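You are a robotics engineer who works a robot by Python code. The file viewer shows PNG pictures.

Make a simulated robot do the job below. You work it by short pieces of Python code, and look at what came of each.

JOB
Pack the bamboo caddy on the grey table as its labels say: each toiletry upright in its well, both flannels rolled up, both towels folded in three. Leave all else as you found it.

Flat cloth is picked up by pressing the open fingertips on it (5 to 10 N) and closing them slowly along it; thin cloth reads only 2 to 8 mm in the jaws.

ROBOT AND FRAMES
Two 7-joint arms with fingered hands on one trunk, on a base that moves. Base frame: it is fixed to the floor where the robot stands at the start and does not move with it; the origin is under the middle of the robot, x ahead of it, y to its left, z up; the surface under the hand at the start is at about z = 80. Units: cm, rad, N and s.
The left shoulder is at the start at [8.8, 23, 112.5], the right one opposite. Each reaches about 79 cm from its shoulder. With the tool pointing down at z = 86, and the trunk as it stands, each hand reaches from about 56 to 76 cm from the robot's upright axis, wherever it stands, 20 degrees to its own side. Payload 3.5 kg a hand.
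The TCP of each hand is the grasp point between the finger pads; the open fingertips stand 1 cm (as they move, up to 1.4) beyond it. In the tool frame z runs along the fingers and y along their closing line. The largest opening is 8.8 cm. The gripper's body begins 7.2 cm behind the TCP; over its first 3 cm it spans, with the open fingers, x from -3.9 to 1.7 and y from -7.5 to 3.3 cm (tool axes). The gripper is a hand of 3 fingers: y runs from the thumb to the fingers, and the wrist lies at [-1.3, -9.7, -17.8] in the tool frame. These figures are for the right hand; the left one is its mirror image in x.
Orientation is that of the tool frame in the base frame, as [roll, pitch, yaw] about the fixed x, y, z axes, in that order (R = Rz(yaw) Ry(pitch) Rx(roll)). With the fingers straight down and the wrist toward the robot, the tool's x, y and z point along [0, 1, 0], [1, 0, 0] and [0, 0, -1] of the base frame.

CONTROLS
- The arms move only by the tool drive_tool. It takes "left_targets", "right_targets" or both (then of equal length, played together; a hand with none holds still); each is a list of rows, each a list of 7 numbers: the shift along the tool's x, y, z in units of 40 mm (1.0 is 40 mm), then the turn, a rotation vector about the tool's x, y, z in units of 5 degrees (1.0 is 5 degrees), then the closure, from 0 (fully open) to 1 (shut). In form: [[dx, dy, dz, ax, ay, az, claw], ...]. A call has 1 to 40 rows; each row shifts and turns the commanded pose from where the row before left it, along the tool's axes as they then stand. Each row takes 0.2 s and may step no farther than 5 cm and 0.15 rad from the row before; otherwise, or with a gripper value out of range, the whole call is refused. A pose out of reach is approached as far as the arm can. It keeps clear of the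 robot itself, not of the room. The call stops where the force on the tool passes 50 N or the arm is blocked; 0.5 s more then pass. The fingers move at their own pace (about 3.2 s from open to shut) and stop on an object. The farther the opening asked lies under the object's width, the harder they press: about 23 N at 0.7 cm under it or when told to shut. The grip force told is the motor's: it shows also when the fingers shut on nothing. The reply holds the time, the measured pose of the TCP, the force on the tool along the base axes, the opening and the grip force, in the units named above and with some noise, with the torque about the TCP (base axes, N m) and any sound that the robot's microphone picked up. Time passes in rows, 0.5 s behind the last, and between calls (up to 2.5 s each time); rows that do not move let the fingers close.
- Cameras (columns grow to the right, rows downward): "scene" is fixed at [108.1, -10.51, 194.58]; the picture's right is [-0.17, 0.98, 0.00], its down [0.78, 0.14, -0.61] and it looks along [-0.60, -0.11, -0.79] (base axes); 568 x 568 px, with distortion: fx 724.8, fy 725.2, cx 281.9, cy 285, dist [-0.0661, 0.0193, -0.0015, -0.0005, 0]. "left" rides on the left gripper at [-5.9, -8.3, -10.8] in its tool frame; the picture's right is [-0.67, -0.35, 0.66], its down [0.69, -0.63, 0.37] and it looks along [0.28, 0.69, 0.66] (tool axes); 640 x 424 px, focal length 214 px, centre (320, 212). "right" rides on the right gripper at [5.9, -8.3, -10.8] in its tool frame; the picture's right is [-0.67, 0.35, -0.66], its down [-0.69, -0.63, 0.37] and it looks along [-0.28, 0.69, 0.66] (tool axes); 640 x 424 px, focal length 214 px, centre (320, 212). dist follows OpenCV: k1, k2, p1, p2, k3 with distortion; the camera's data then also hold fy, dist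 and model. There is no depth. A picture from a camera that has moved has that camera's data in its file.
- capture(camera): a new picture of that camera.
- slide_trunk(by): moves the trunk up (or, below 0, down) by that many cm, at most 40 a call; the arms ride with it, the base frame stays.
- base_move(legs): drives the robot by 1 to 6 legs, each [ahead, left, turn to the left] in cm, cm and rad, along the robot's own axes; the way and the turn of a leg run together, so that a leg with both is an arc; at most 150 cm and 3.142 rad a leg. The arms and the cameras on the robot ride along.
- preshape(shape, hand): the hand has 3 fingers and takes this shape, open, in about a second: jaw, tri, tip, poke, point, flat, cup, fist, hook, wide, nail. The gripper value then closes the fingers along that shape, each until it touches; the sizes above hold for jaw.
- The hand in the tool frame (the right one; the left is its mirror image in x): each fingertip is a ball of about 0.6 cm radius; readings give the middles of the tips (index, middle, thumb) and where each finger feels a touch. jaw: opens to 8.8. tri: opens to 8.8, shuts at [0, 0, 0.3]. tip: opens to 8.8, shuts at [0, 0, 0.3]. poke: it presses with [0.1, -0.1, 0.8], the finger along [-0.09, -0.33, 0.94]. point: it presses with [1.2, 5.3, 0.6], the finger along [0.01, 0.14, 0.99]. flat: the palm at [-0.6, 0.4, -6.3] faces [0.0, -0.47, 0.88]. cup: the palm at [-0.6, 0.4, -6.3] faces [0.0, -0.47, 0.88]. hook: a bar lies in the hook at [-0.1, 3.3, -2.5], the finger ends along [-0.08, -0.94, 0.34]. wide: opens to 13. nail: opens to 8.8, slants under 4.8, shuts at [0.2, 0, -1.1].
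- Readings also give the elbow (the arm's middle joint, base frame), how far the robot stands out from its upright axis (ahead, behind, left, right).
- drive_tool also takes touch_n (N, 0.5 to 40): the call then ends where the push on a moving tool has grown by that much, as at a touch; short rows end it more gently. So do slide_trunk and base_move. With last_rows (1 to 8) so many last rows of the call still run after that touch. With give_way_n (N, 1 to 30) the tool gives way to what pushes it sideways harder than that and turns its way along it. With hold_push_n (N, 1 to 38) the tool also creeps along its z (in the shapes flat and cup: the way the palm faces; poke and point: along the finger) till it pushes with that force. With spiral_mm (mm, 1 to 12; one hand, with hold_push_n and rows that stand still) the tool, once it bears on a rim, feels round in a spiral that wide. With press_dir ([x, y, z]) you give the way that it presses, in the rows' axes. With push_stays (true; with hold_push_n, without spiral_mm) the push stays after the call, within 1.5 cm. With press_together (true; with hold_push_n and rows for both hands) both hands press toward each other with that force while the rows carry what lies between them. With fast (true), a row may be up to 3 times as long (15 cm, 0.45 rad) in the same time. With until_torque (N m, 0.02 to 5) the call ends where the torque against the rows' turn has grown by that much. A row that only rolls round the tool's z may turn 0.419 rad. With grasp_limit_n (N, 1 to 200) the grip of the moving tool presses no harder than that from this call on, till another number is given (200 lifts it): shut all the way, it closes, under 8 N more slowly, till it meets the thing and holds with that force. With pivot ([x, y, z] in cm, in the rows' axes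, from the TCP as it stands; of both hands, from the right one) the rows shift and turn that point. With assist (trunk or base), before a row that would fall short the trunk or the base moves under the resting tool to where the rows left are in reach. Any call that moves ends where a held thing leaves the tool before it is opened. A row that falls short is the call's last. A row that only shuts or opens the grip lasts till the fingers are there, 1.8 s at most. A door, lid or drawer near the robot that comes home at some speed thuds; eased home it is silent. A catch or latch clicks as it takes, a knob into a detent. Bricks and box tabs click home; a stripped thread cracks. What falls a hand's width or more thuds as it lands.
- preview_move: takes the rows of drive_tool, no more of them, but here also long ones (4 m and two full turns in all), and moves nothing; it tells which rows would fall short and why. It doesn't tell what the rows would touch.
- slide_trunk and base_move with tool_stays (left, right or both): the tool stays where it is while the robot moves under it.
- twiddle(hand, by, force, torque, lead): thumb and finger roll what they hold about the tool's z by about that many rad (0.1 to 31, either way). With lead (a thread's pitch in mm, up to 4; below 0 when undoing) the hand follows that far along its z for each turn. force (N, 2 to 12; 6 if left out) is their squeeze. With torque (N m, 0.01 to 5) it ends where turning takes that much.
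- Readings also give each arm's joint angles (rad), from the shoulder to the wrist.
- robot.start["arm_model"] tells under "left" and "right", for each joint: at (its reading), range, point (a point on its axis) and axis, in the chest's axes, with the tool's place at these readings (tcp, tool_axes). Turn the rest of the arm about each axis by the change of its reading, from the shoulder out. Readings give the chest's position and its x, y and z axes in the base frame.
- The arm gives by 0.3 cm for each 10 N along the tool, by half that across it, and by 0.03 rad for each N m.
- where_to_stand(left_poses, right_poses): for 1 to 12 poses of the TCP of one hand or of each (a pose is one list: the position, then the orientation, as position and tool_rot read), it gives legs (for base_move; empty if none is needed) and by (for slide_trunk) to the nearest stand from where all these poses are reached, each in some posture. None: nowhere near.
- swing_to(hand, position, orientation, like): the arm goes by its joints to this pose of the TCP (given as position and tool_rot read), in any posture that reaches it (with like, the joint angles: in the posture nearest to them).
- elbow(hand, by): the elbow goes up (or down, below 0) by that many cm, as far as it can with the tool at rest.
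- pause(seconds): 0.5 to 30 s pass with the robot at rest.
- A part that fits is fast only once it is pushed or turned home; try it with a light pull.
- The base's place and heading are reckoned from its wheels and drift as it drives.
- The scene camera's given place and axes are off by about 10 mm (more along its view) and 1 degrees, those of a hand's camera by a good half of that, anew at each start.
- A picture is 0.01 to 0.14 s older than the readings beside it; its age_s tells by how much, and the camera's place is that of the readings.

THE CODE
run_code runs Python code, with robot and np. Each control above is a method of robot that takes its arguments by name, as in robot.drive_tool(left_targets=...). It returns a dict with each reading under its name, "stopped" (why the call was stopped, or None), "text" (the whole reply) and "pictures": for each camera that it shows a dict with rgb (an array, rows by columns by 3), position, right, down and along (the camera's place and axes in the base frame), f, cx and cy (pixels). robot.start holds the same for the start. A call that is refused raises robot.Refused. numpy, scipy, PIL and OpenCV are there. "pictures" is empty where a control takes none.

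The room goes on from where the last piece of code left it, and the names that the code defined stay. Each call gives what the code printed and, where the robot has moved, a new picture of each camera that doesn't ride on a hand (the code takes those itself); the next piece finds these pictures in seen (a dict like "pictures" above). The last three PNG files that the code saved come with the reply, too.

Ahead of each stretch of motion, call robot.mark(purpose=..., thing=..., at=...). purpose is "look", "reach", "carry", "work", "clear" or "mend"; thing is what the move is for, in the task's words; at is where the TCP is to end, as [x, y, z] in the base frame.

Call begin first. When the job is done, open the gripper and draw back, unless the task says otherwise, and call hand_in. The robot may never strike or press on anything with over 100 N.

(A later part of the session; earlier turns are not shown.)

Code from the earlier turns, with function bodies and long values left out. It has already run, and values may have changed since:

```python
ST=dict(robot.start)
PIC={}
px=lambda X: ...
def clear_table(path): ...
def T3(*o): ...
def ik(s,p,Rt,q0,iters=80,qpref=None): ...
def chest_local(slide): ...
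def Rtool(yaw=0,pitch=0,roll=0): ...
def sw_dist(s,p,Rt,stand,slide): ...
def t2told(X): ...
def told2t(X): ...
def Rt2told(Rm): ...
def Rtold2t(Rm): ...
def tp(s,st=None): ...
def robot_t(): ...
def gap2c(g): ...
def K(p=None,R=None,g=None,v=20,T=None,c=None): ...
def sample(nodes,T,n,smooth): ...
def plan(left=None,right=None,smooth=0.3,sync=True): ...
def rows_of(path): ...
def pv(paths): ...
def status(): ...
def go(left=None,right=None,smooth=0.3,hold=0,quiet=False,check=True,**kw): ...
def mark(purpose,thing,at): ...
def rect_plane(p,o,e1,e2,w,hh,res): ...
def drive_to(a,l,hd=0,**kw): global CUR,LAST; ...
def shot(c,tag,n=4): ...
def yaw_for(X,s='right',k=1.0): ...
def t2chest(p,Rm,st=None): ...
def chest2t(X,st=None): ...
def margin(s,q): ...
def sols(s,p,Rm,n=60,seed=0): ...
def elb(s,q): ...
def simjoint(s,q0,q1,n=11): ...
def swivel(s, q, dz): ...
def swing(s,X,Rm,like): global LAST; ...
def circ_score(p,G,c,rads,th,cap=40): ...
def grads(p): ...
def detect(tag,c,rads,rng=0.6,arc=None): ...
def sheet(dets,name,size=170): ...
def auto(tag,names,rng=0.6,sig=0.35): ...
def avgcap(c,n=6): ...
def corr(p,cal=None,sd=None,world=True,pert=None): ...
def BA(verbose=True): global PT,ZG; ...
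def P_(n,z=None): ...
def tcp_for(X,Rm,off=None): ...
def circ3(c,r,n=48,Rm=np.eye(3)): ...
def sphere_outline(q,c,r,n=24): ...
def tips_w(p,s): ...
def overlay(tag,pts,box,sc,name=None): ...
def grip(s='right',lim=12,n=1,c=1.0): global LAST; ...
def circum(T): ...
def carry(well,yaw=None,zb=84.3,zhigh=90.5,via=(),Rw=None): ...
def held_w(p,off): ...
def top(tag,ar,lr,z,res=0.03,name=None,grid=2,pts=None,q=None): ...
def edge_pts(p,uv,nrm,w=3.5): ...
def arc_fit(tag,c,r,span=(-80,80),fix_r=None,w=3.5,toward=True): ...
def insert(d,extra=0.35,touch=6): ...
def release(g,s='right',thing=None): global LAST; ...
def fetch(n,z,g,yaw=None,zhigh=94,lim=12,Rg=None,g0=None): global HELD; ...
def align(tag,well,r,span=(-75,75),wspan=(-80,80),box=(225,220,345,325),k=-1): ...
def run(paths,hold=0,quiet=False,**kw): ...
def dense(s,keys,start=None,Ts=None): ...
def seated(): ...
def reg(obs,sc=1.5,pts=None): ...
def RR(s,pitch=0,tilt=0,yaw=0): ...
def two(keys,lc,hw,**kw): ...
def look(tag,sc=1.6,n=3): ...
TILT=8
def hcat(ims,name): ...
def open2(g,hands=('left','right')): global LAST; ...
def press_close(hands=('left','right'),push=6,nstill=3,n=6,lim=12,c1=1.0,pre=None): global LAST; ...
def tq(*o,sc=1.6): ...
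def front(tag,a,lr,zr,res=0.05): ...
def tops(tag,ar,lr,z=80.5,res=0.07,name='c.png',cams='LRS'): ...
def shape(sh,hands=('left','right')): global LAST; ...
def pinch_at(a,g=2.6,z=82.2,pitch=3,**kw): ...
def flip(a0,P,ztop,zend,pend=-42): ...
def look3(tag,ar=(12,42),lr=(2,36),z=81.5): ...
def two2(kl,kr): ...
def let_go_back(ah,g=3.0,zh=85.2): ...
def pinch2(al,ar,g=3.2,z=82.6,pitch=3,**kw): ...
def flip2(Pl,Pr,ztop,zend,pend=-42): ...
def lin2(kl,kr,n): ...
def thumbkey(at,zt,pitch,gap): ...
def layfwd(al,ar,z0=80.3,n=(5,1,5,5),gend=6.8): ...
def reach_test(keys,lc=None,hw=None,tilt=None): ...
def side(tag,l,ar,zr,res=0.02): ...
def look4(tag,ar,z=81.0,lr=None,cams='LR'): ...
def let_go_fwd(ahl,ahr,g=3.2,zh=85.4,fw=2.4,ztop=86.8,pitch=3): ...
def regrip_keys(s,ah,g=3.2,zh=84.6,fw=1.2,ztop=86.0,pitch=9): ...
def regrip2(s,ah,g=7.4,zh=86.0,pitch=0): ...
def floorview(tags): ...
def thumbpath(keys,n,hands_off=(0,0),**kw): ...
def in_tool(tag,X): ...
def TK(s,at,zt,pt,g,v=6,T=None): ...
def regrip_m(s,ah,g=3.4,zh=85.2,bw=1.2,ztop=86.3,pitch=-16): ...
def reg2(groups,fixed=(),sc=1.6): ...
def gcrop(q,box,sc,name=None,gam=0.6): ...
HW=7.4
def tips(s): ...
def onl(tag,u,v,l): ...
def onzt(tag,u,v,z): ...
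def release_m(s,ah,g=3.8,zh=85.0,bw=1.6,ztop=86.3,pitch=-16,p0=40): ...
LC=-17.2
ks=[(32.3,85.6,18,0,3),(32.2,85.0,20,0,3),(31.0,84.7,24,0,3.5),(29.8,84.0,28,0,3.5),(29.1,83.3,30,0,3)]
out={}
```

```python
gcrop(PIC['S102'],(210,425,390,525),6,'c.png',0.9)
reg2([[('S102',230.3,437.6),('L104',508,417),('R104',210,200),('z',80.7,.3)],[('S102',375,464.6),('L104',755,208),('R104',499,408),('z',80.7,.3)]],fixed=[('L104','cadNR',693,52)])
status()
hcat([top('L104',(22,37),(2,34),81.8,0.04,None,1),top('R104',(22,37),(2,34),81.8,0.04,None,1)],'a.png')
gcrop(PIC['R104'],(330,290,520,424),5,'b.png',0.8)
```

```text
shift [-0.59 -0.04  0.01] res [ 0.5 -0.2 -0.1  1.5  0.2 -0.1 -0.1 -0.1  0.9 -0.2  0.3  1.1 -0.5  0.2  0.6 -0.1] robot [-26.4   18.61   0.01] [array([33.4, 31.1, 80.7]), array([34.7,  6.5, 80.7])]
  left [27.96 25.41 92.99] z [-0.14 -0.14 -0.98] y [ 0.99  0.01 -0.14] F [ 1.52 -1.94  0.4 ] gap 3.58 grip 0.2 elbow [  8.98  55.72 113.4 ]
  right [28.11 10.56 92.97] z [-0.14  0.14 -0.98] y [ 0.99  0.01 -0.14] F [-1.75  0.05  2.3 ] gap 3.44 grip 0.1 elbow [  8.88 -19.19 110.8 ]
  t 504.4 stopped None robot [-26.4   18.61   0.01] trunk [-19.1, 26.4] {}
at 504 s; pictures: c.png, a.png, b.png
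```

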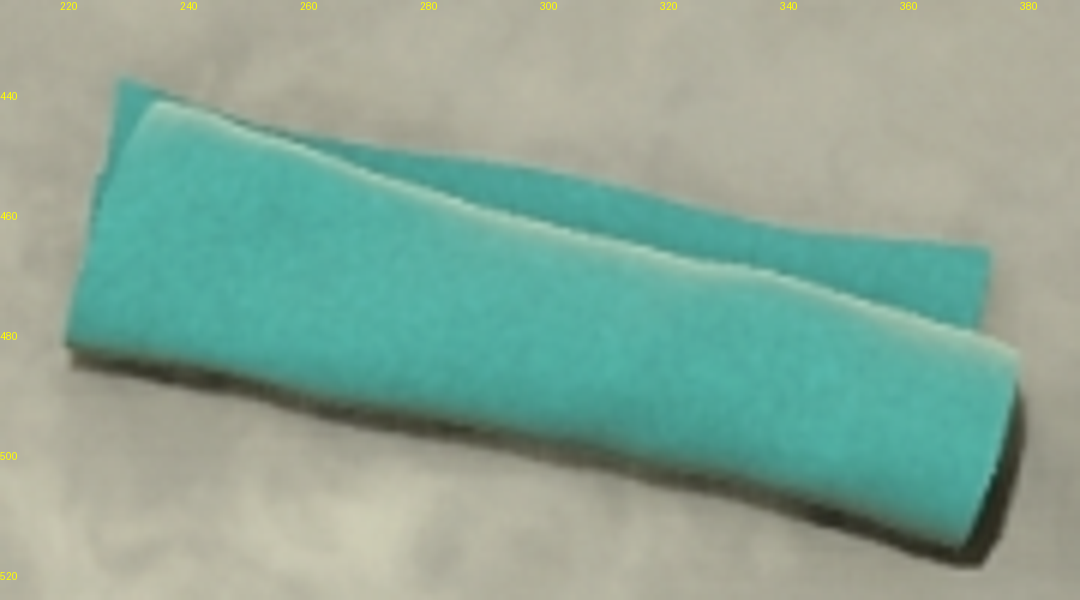

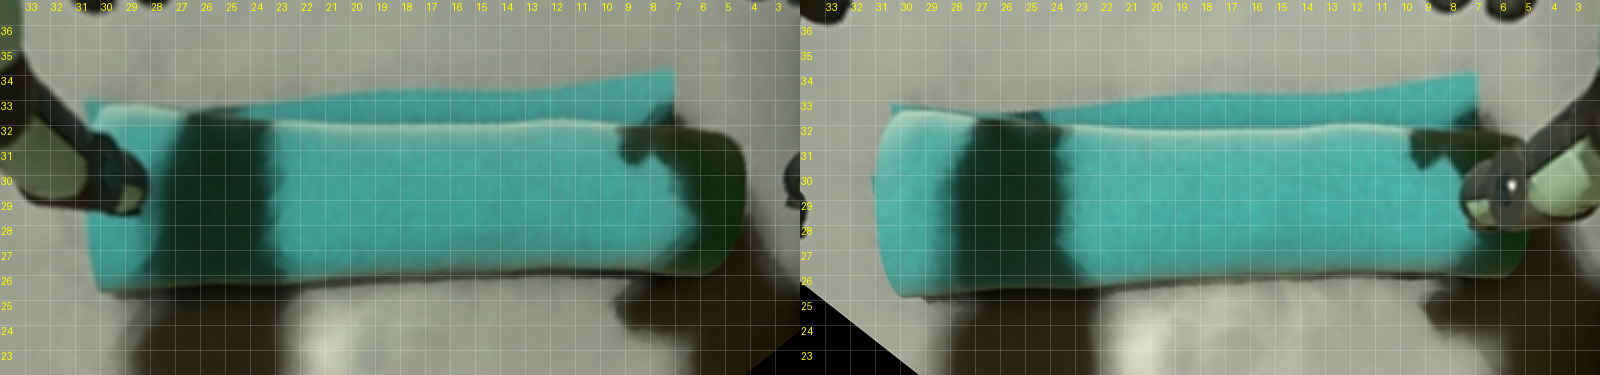

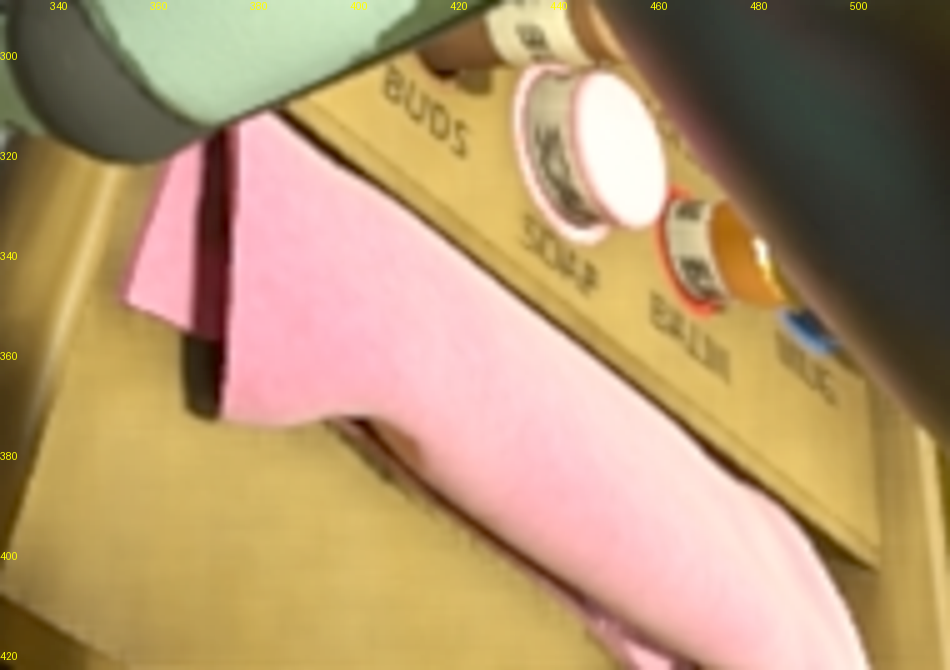

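```python
LC=18.3;HW=7.2
mark('work','teal flannel',[25.3,LC,82.2])
go(**two2([(28.6,86,-3,7.5,9),(28.6,82.25,-3,7.5,5),(26.6,82.2,-3,7.5,2.5)],[(28.4,86,-3,7.5,9),(28.4,82.25,-3,7.5,5),(26.8,82.2,-3,7.5,2.5)]),smooth=0.2,hold=1)
look4('105',(19,39),z=81.8,lr=(2,34),cams='LRS')
print(tips('left'),tips('right'))
```

```text
left [26.62 25.71 82.13] z [-0.05 -0.14 -0.99] y [ 1.    0.   -0.05] F [ 0.45 -0.72  2.9 ] gap 7.48 grip 0.2 elbow [  8.19  56.07 106.1 ]
  right [26.84 11.3  82.2 ] z [-0.05  0.14 -0.99] y [ 1.    0.   -0.05] F [0.2  0.04 1.  ] gap 7.59 grip 0.0 elbow [  7.65 -19.14 103.6 ]
  t 507.3 stopped None robot [-26.4   18.59   0.01] trunk [-19.1, 26.4] {}
[[31.   25.23 81.67]
 [30.83 26.6  81.46]
 [22.2  25.6  82.19]] [[31.07 11.89 81.61]
 [31.07 10.51 81.43]
 [22.43 11.33 82.08]]
at 507 s; pictures: scene, a.png, b.png, c.png
```

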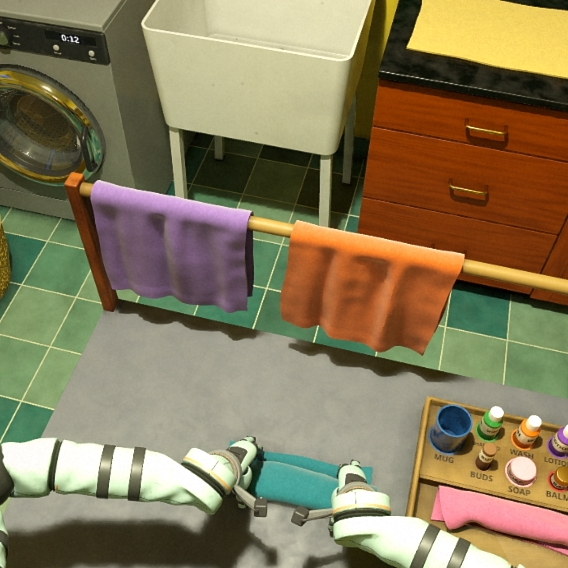

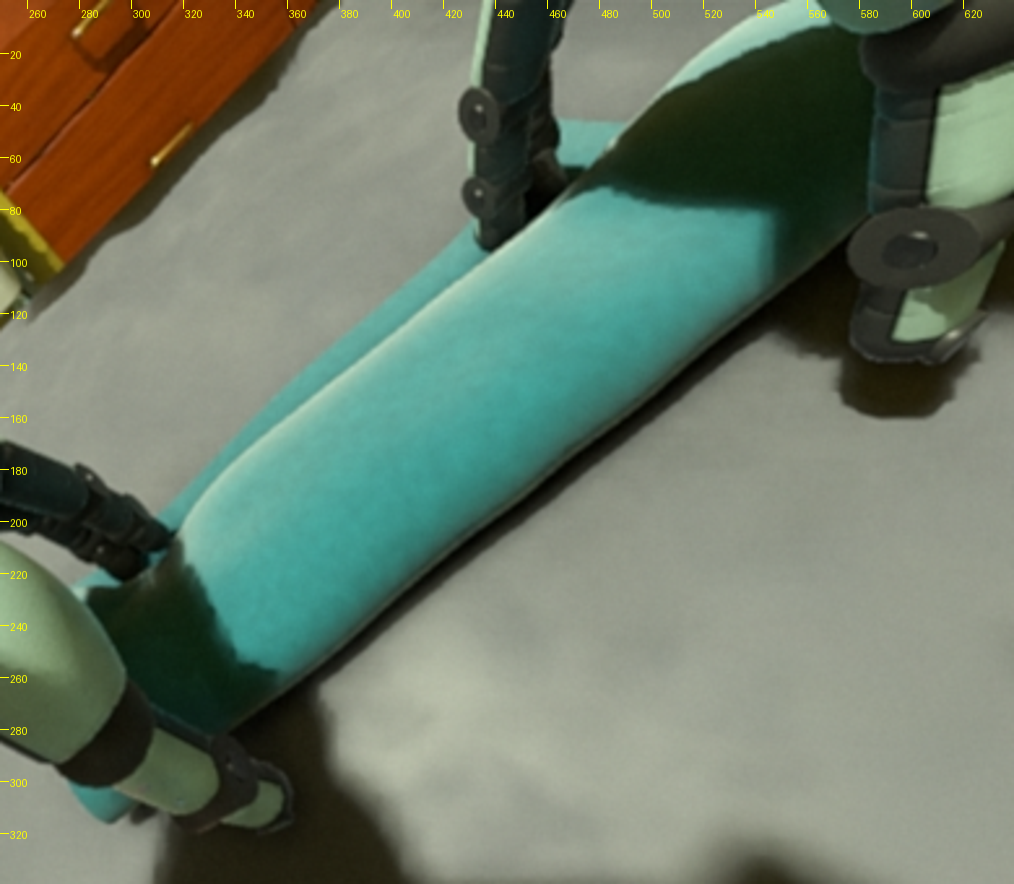

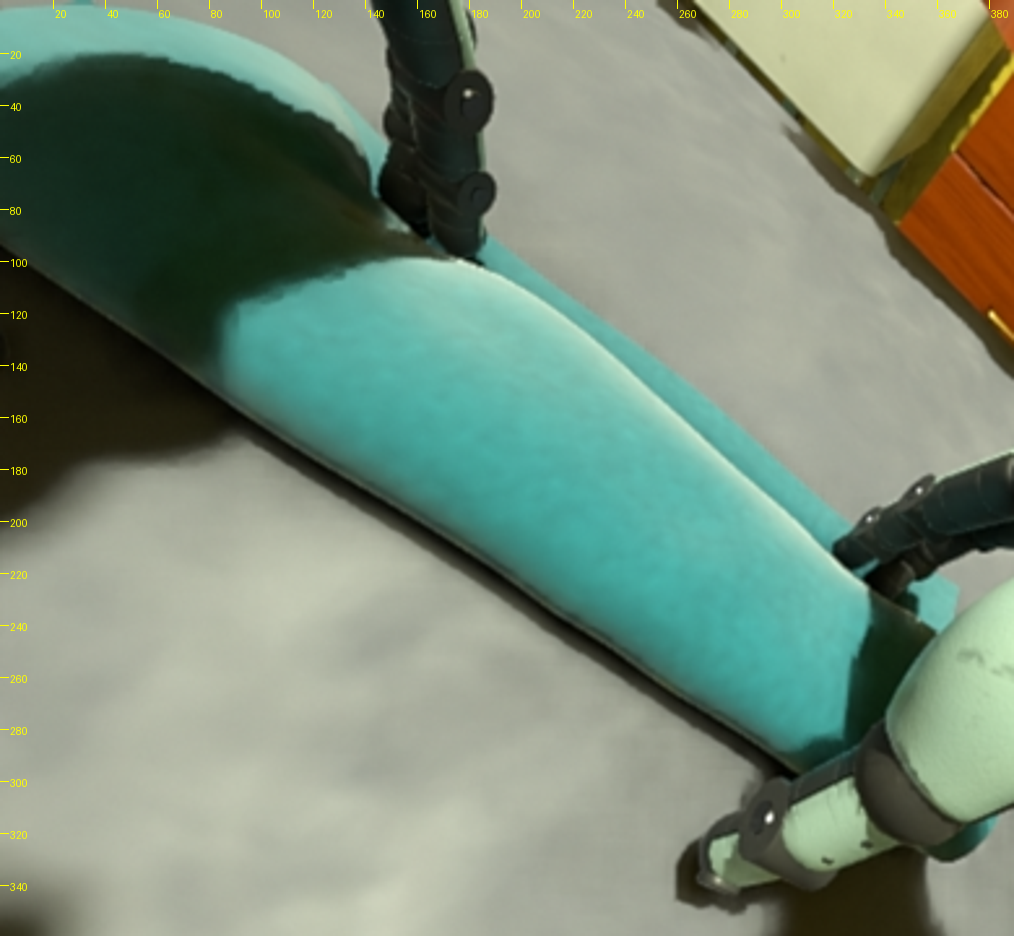

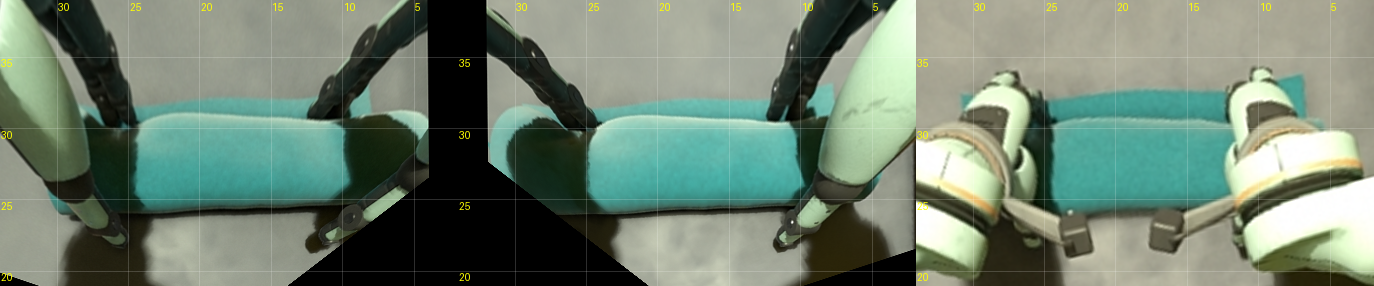

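```python
def fkey(af,zf,pitch,gap):
    p=np.radians(pitch);y=np.array([np.cos(p),np.sin(p)]);z=np.array([np.sin(p),-np.cos(p)])
    t=np.array([af,zf])-(gap/2+0.6)*y-0.35*z;return (t[0],t[1],pitch,gap)
mark('reach','teal flannel',[29,LC,82])
def seq(af):
    k=[fkey(af+.2,81.7,-17,7.3),fkey(af+.2,81.7,-30,3.5),fkey(af+.1,81.6,-12,3.4)]
    a=k[-1][0];return k+[(a+.1,82.05,-12,1.2),(a+.1,82.0,-12,0)]
paths=lin2(seq(31.0),seq(31.1),[4,7,4,5,3]);t=pv(paths)['text'];print(t[:40],np.round(seq(31.0),1));assert t.startswith('every')
run(paths,hold=1,grasp_limit_n=12)
look4('106',(19,39),z=81.8,lr=(2,34),cams='LRS')
print(ST['left_fingertips'],ST['right_fingertips'])
```

```text
every row is in reach
left fingertips at [[ 27.2  83.3 -17.    7.3]
 [ 29.3  83.2 -30.    3.5]
 [ 28.9  82.4 -12.    3.4]
 [ 29.   82.  -12.    1.2]
 [ 29.   82.  -12.    0. ]]
  left [29.01 25.57 81.97] z [-0.21 -0.14 -0.97] y [ 0.98 -0.   -0.21] F [ 0.69 -1.39  2.9 ] gap 0.92 grip 11.9 elbow [  9.41  54.08 107.3 ]
  right [29.04 11.06 82.04] z [-0.2   0.14 -0.97] y [ 0.98 -0.   -0.2 ] F [-1.24  2.09  4.7 ] gap 1.04 grip 12.3 elbow [  8.76 -17.59 104.5 ]
  t 514.5 stopped None robot [-26.4   18.59   0.01] trunk [-19.1, 26.4] {}
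[[-0.48, 0.91, 0.28], [0.9, 1.01, 0.34], [-0.11, -0.52, 0.05]] [[0.5, 1.08, 0.35], [-0.92, 0.96, 0.29], [0.11, -0.6, 0.05]]
at 515 s; pictures: scene, a.png, b.png, c.png
```

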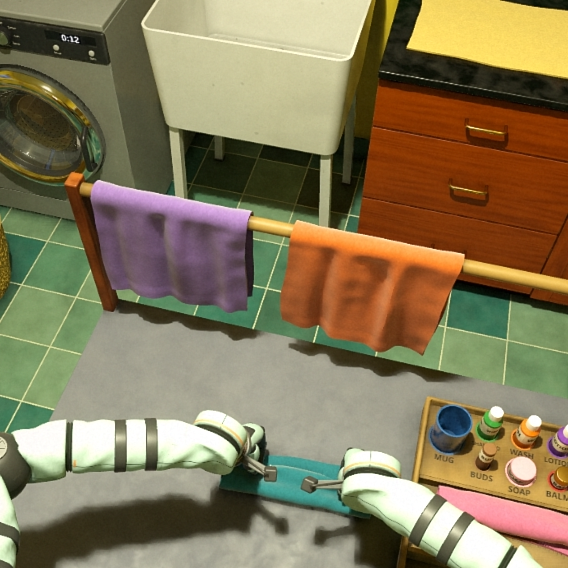

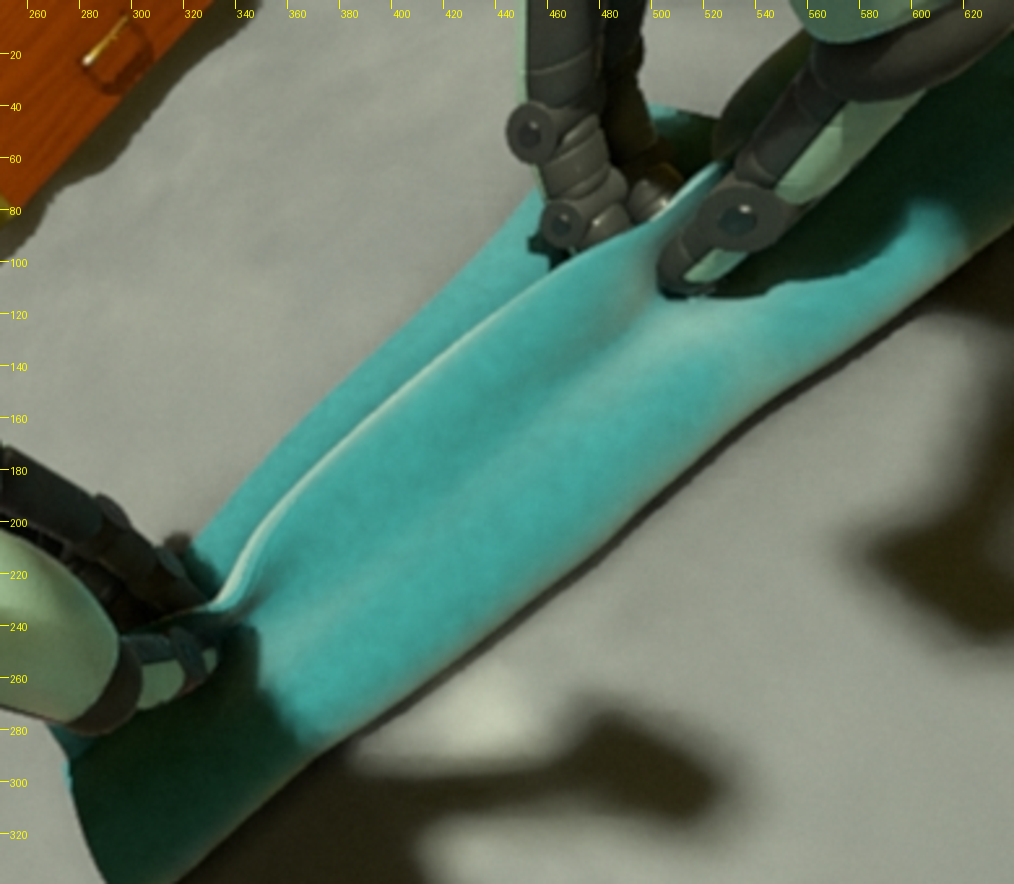

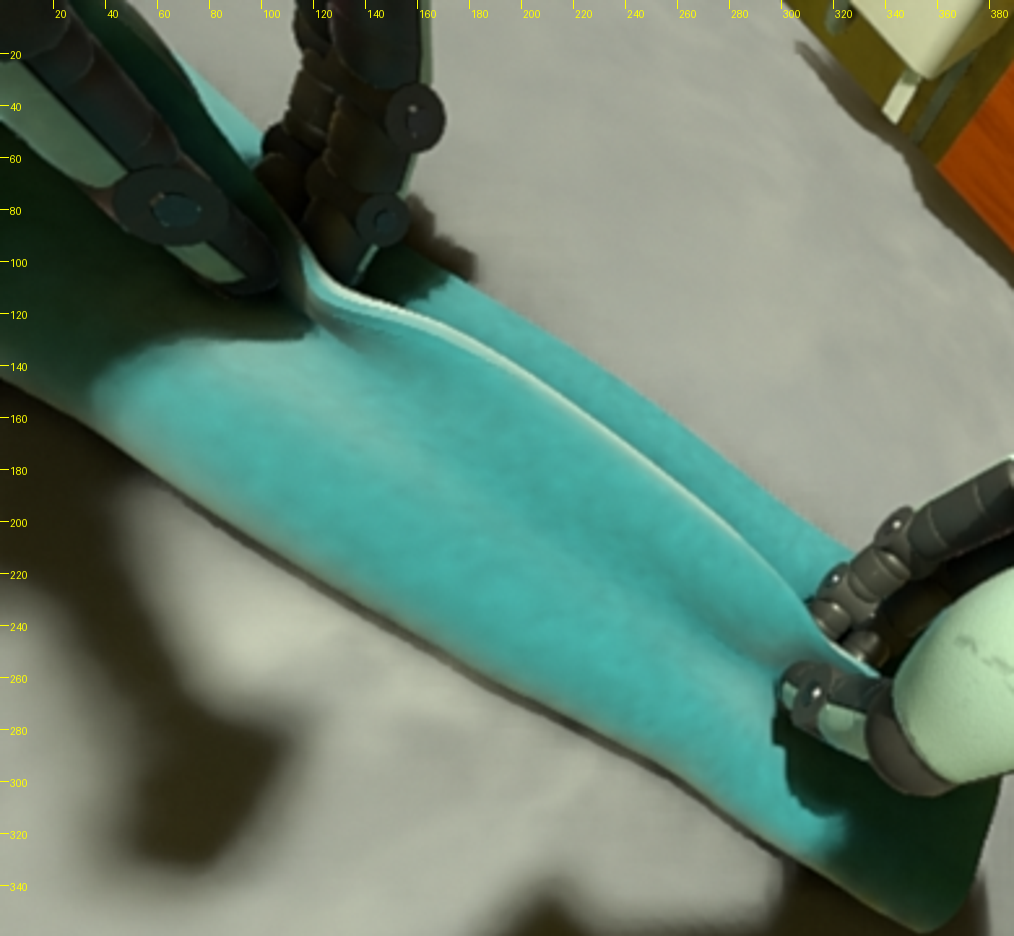

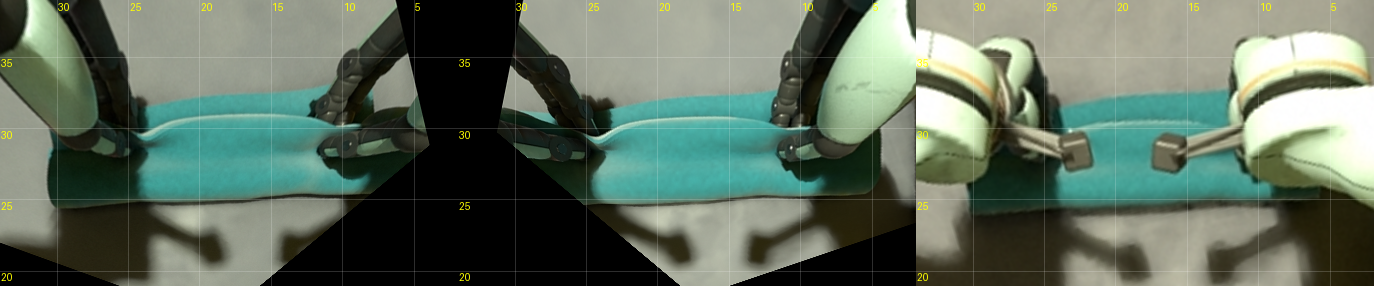

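```python
mark('work','teal flannel',[26.7,LC,83])
go(**two2([(28.8,83.0,-24,0,2.5),(26.3,83.1,-30,0,2.5)],[(28.9,83.0,-24,0,2.5),(27.1,83.1,-30,0,2.5)]),smooth=0.2,hold=1)
look4('107',(19,39),z=81.8,lr=(2,34),cams='LRS')
```

```text
left [26.28 25.45 83.1 ] z [-0.49 -0.14 -0.86] y [ 0.87  0.   -0.49] F [ 2.89 -1.15  1.3 ] gap 0.92 grip 11.9 elbow [ 10.22  52.61 108.6 ]
  right [27.08 11.19 82.99] z [-0.5   0.14 -0.86] y [ 0.87 -0.   -0.5 ] F [-1.1   0.39  2.5 ] gap 0.73 grip 12.2 elbow [  9.97 -15.5  105.9 ]
  t 517.4 stopped None robot [-26.4   18.59   0.01] trunk [-19.1, 26.4] {}
at 517 s; pictures: scene, a.png, b.png, c.png
```

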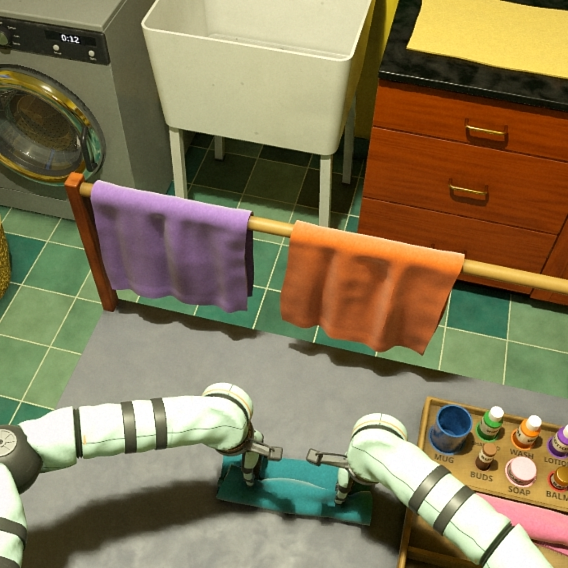

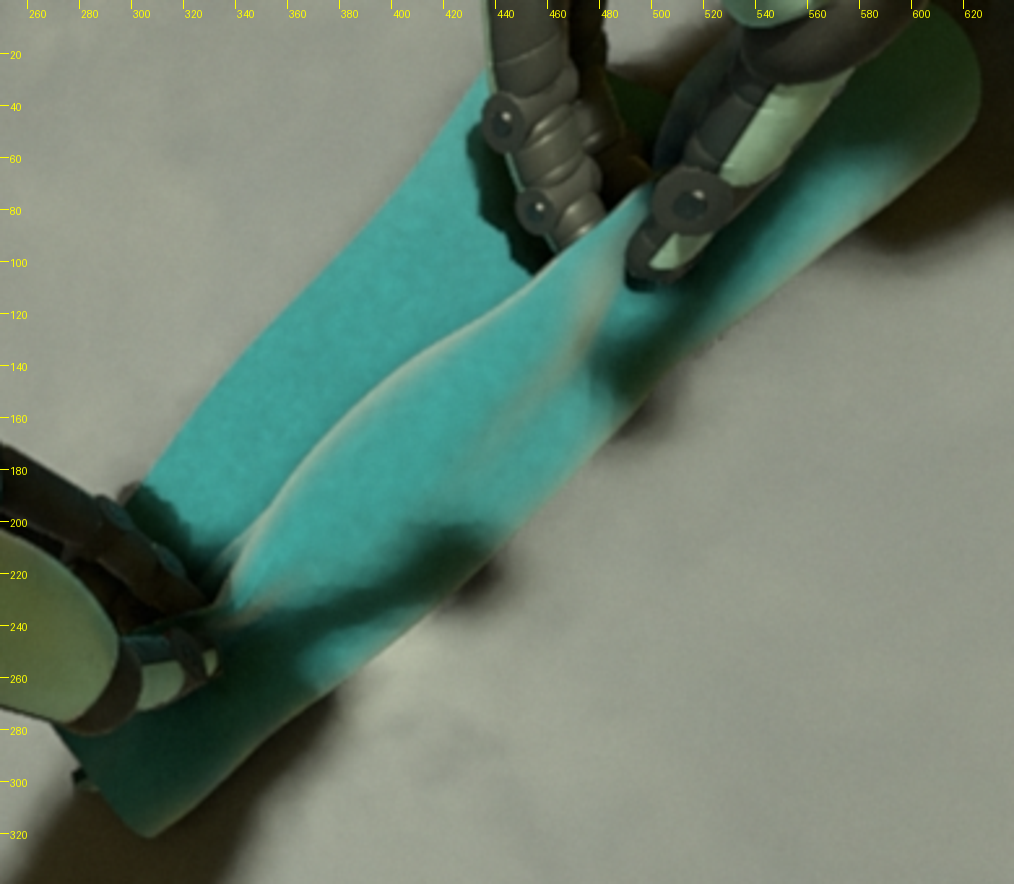

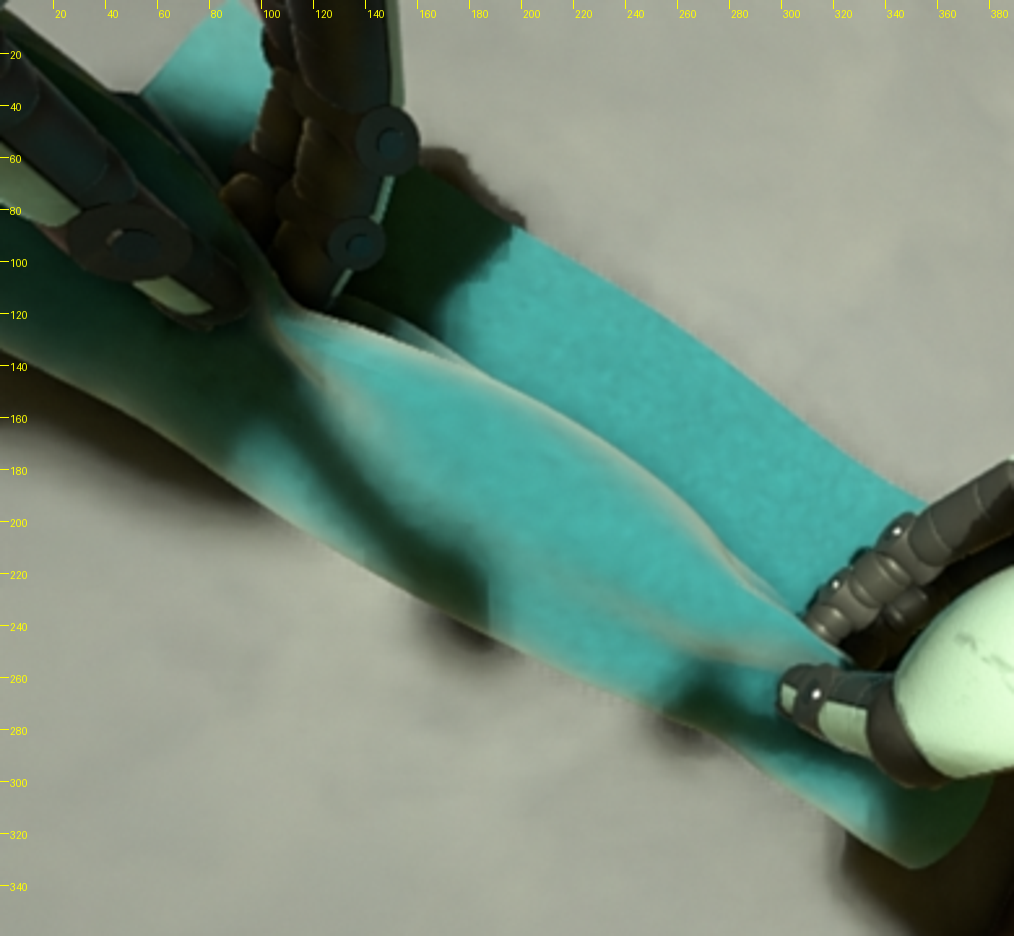

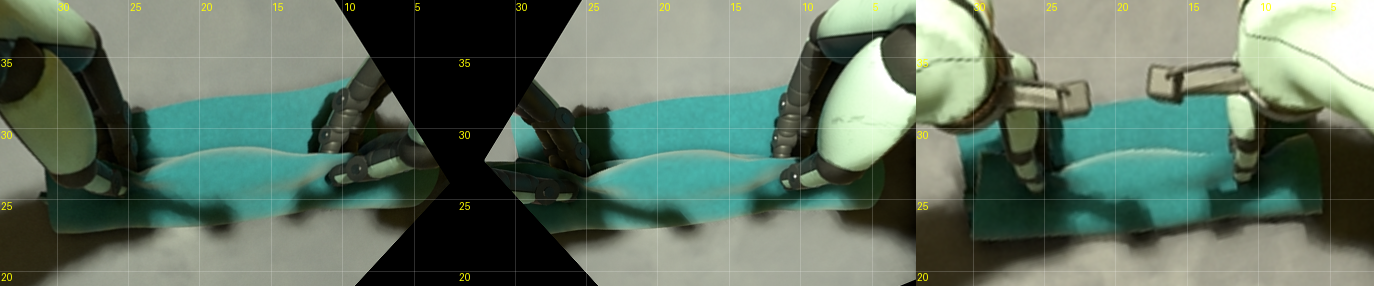

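```python
mark('reach','teal flannel',[24.8,LC,85])
out={}
for s,sg,ah in(('left',1,24.3),('right',-1,25.4)):
    p,Rm=tp(s);L=LC+sg*HW
    out[s]=[K([p[0]+.7,L,p[2]+.1],RR(s,-30,TILT),g=2.8,T=1.0),K([p[0]+1.4,L,p[2]+1.0],RR(s,-26,TILT),g=3.8,v=4),K([p[0]+1.0,L,86.4],RR(s,-12,TILT),g=3.9,v=7),K([ah+.3,L,86.4],RR(s,6,TILT),v=9),K([ah,L,85.0],RR(s,11,TILT),v=7)]
go(**out,smooth=0.25,hold=1)
look4('108',(17,37),z=81.8,lr=(2,34),cams='LRS')
print(tips('left'),tips('right'))
```

```text
left [24.33 25.54 84.97] z [ 0.19 -0.14 -0.97] y [ 0.98 -0.01  0.19] F [-0.57  0.29  0.9 ] gap 3.95 grip 0.0 elbow [  7.78  57.11 106.9 ]
  right [25.36 11.13 85.07] z [ 0.19  0.14 -0.97] y [ 0.98 -0.    0.19] F [-0.67  1.29  2.  ] gap 3.84 grip 0.2 elbow [  6.93 -20.61 104.  ]
  t 521.2 stopped None robot [-26.39  18.59   0.01] trunk [-19.1, 26.4] {}
[[26.88 24.96 85.25]
 [26.97 26.47 85.  ]
 [21.81 25.55 84.37]] [[27.89 11.75 85.35]
 [27.88 10.26 85.18]
 [22.82 11.15 84.35]]
at 521 s; pictures: scene, a.png, b.png, c.png
```

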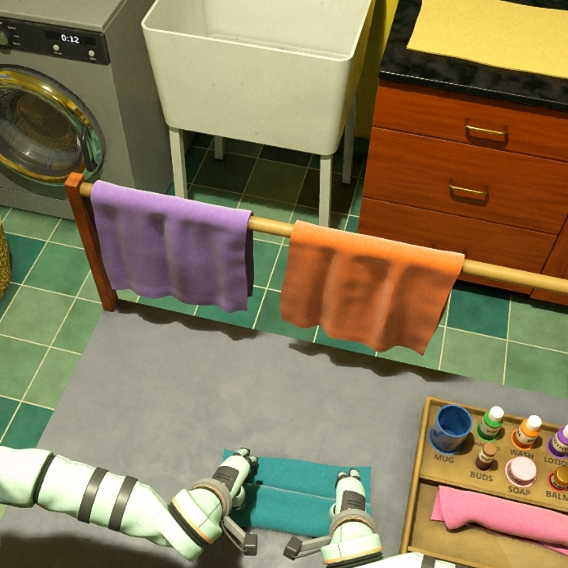

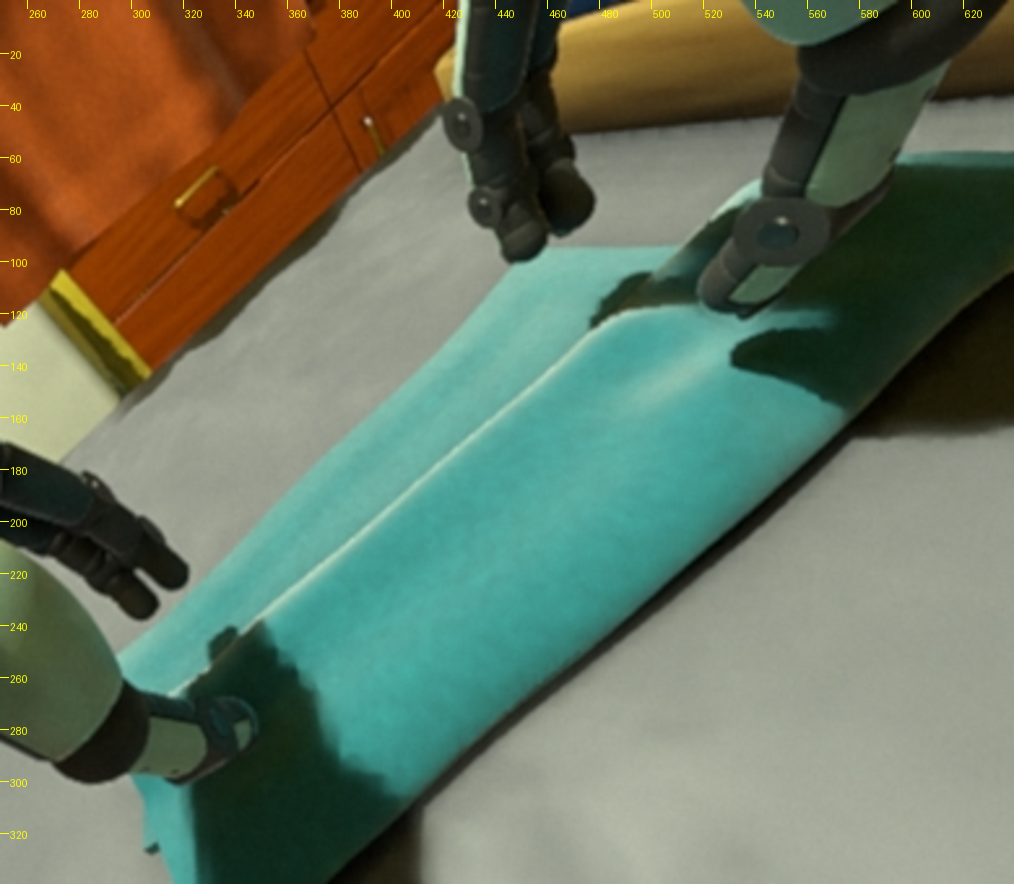

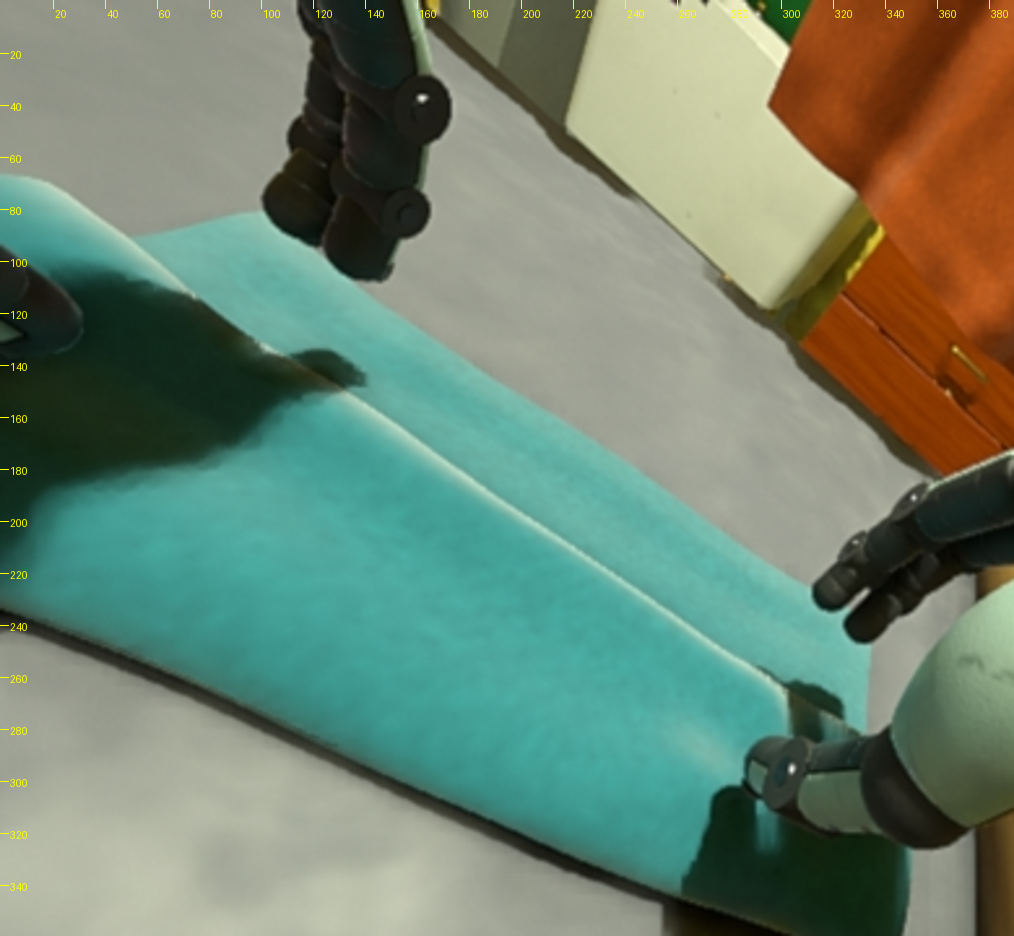

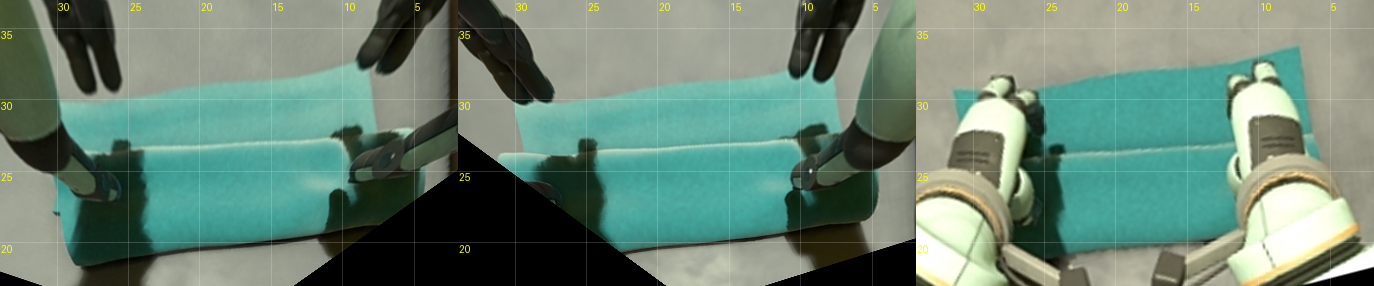

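```python
LC=18.7
mark('mend','teal flannel',[25.4,LC,82])
def seq(af):
    k=[fkey(af+.2,83.6,-8,3.6),fkey(af,81.68,-9,3.5)]
    a=k[-1][0];return k+[(a+.1,82.0,-9,1.2),(a+.1,81.95,-9,0)]
paths=lin2(seq(27.1),seq(27.8),[5,4,6,3]);t=pv(paths)['text'];print(t[:40],np.round(seq(27.1),1));assert t.startswith('every')
run(paths,hold=1,grasp_limit_n=12)
look4('109',(15,35),z=81.8,lr=(2,34),cams='LRS')
print(ST['left_fingertips'],ST['right_fingertips'])
```

```text
every row is in reach
left fingertips at [[25.  84.3 -8.   3.6]
 [24.8 82.4 -9.   3.5]
 [24.9 82.  -9.   1.2]
 [24.9 82.  -9.   0. ]]
  left [24.93 25.9  81.99] z [-0.15 -0.14 -0.98] y [ 0.99 -0.   -0.15] F [-0.6  -1.55  2.7 ] gap 0.81 grip 11.8 elbow [  8.6   56.06 108.  ]
  right [25.68 11.44 81.95] z [-0.16  0.14 -0.98] y [ 0.99 -0.   -0.16] F [-0.34  0.65  2.1 ] gap 0.92 grip 11.7 elbow [  8.19 -18.82 104.8 ]
  t 526.8 stopped None robot [-26.4   18.59   0.01] trunk [-19.1, 26.4] {}
[[-0.56, 0.93, 0.34], [1.05, 0.87, 0.28], [-0.03, -0.63, 0.12]] [[0.48, 0.81, 0.27], [-0.87, 0.88, 0.19], [0.12, -0.49, 0.06]]
at 527 s; pictures: scene, a.png, b.png, c.png
```

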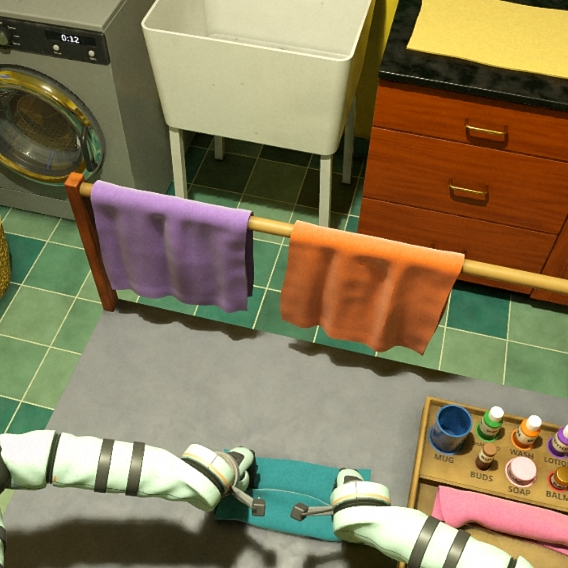

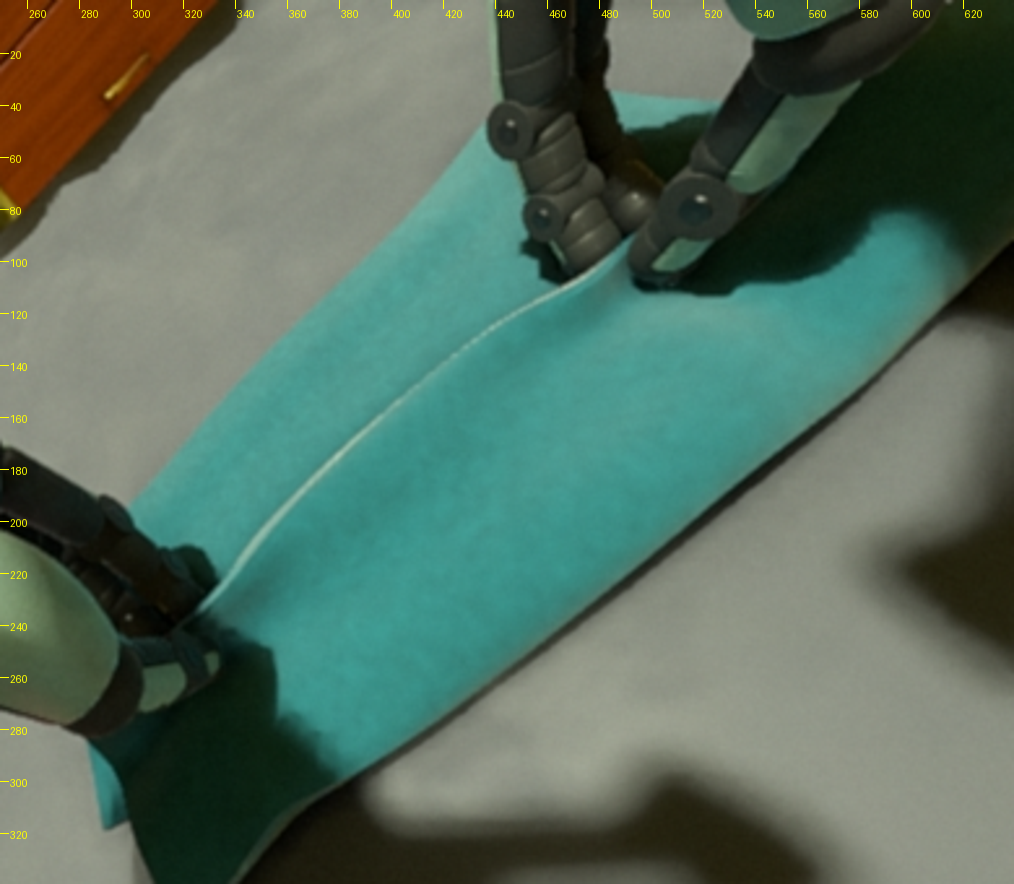

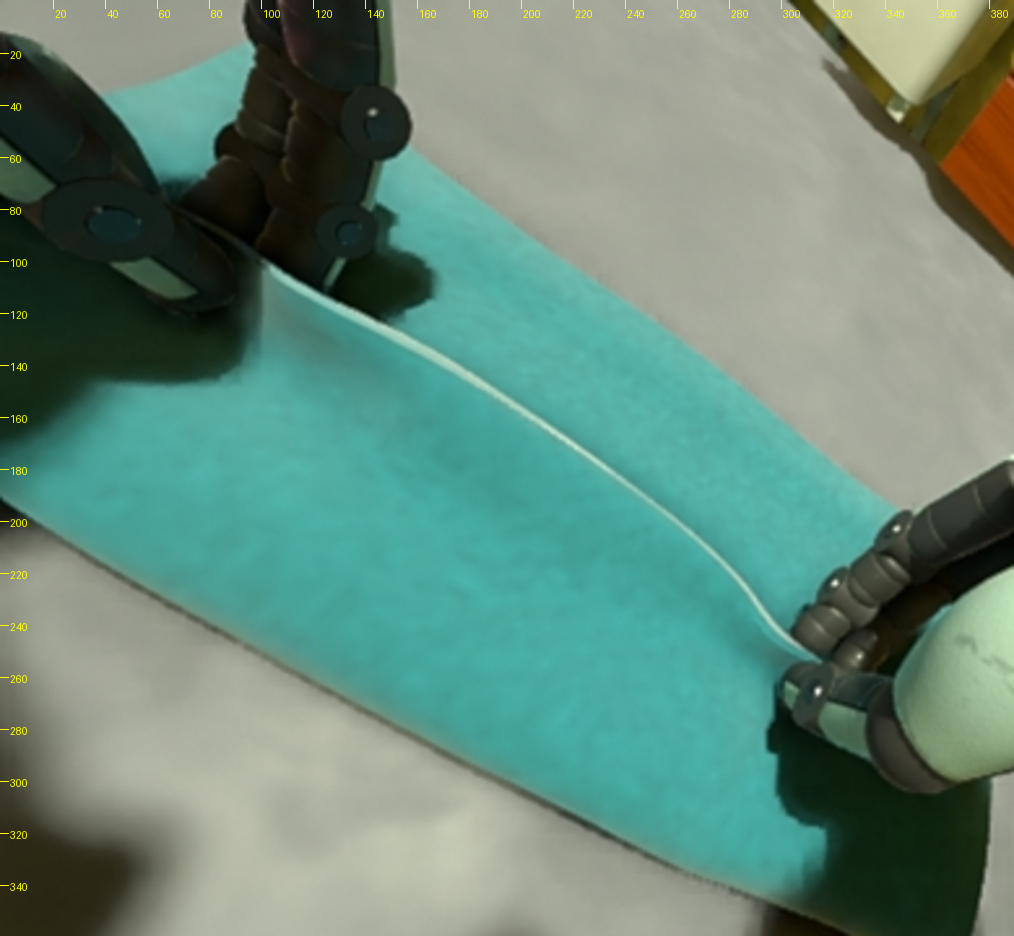

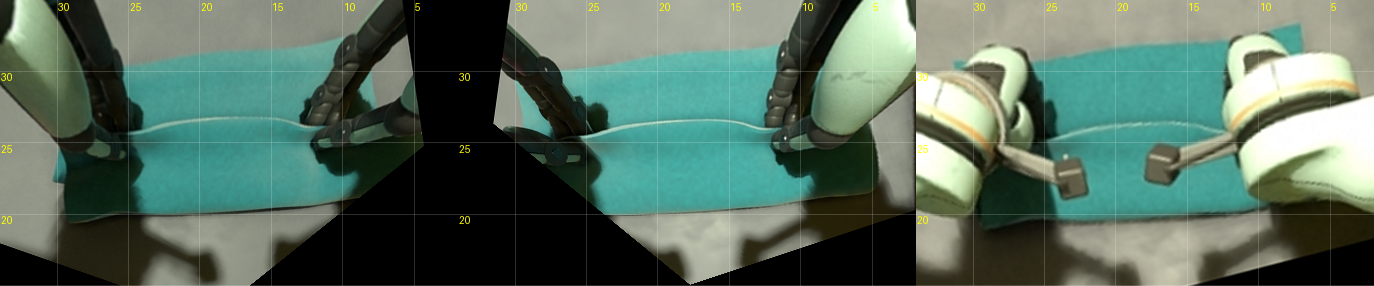

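```python
mark('mend','teal flannel',[21.3,LC,84.2])
go(**two2([(24.9,83.2,-28,0,3),(24.2,84.2,-42,0,3),(21.3,84.2,-44,0,3)],[(25.6,83.2,-28,0,3),(24.8,84.2,-42,0,3),(21.5,84.2,-44,0,3)]),smooth=0.2,hold=1)
look4('110',(13,35),z=82.3,lr=(2,34),cams='LRS')
gcrop(PIC['S110'],(190,420,400,568),5,'c.png',0.8)
```

```text
left [21.33 25.94 84.15] z [-0.69 -0.14 -0.71] y [ 0.72  0.   -0.69] F [1.25 0.36 1.3 ] gap 0.76 grip 12.3 elbow [ 10.16  52.9  109.9 ]
  right [21.53 11.55 84.18] z [-0.69  0.14 -0.71] y [ 0.72 -0.   -0.7 ] F [0.58 1.65 3.3 ] gap 0.59 grip 12.1 elbow [ 10.13 -15.78 107.4 ]
  t 529.6 stopped None robot [-26.4   18.59   0.01] trunk [-19.1, 26.4] {}
at 530 s; pictures: scene, a.png, b.png, c.png
```

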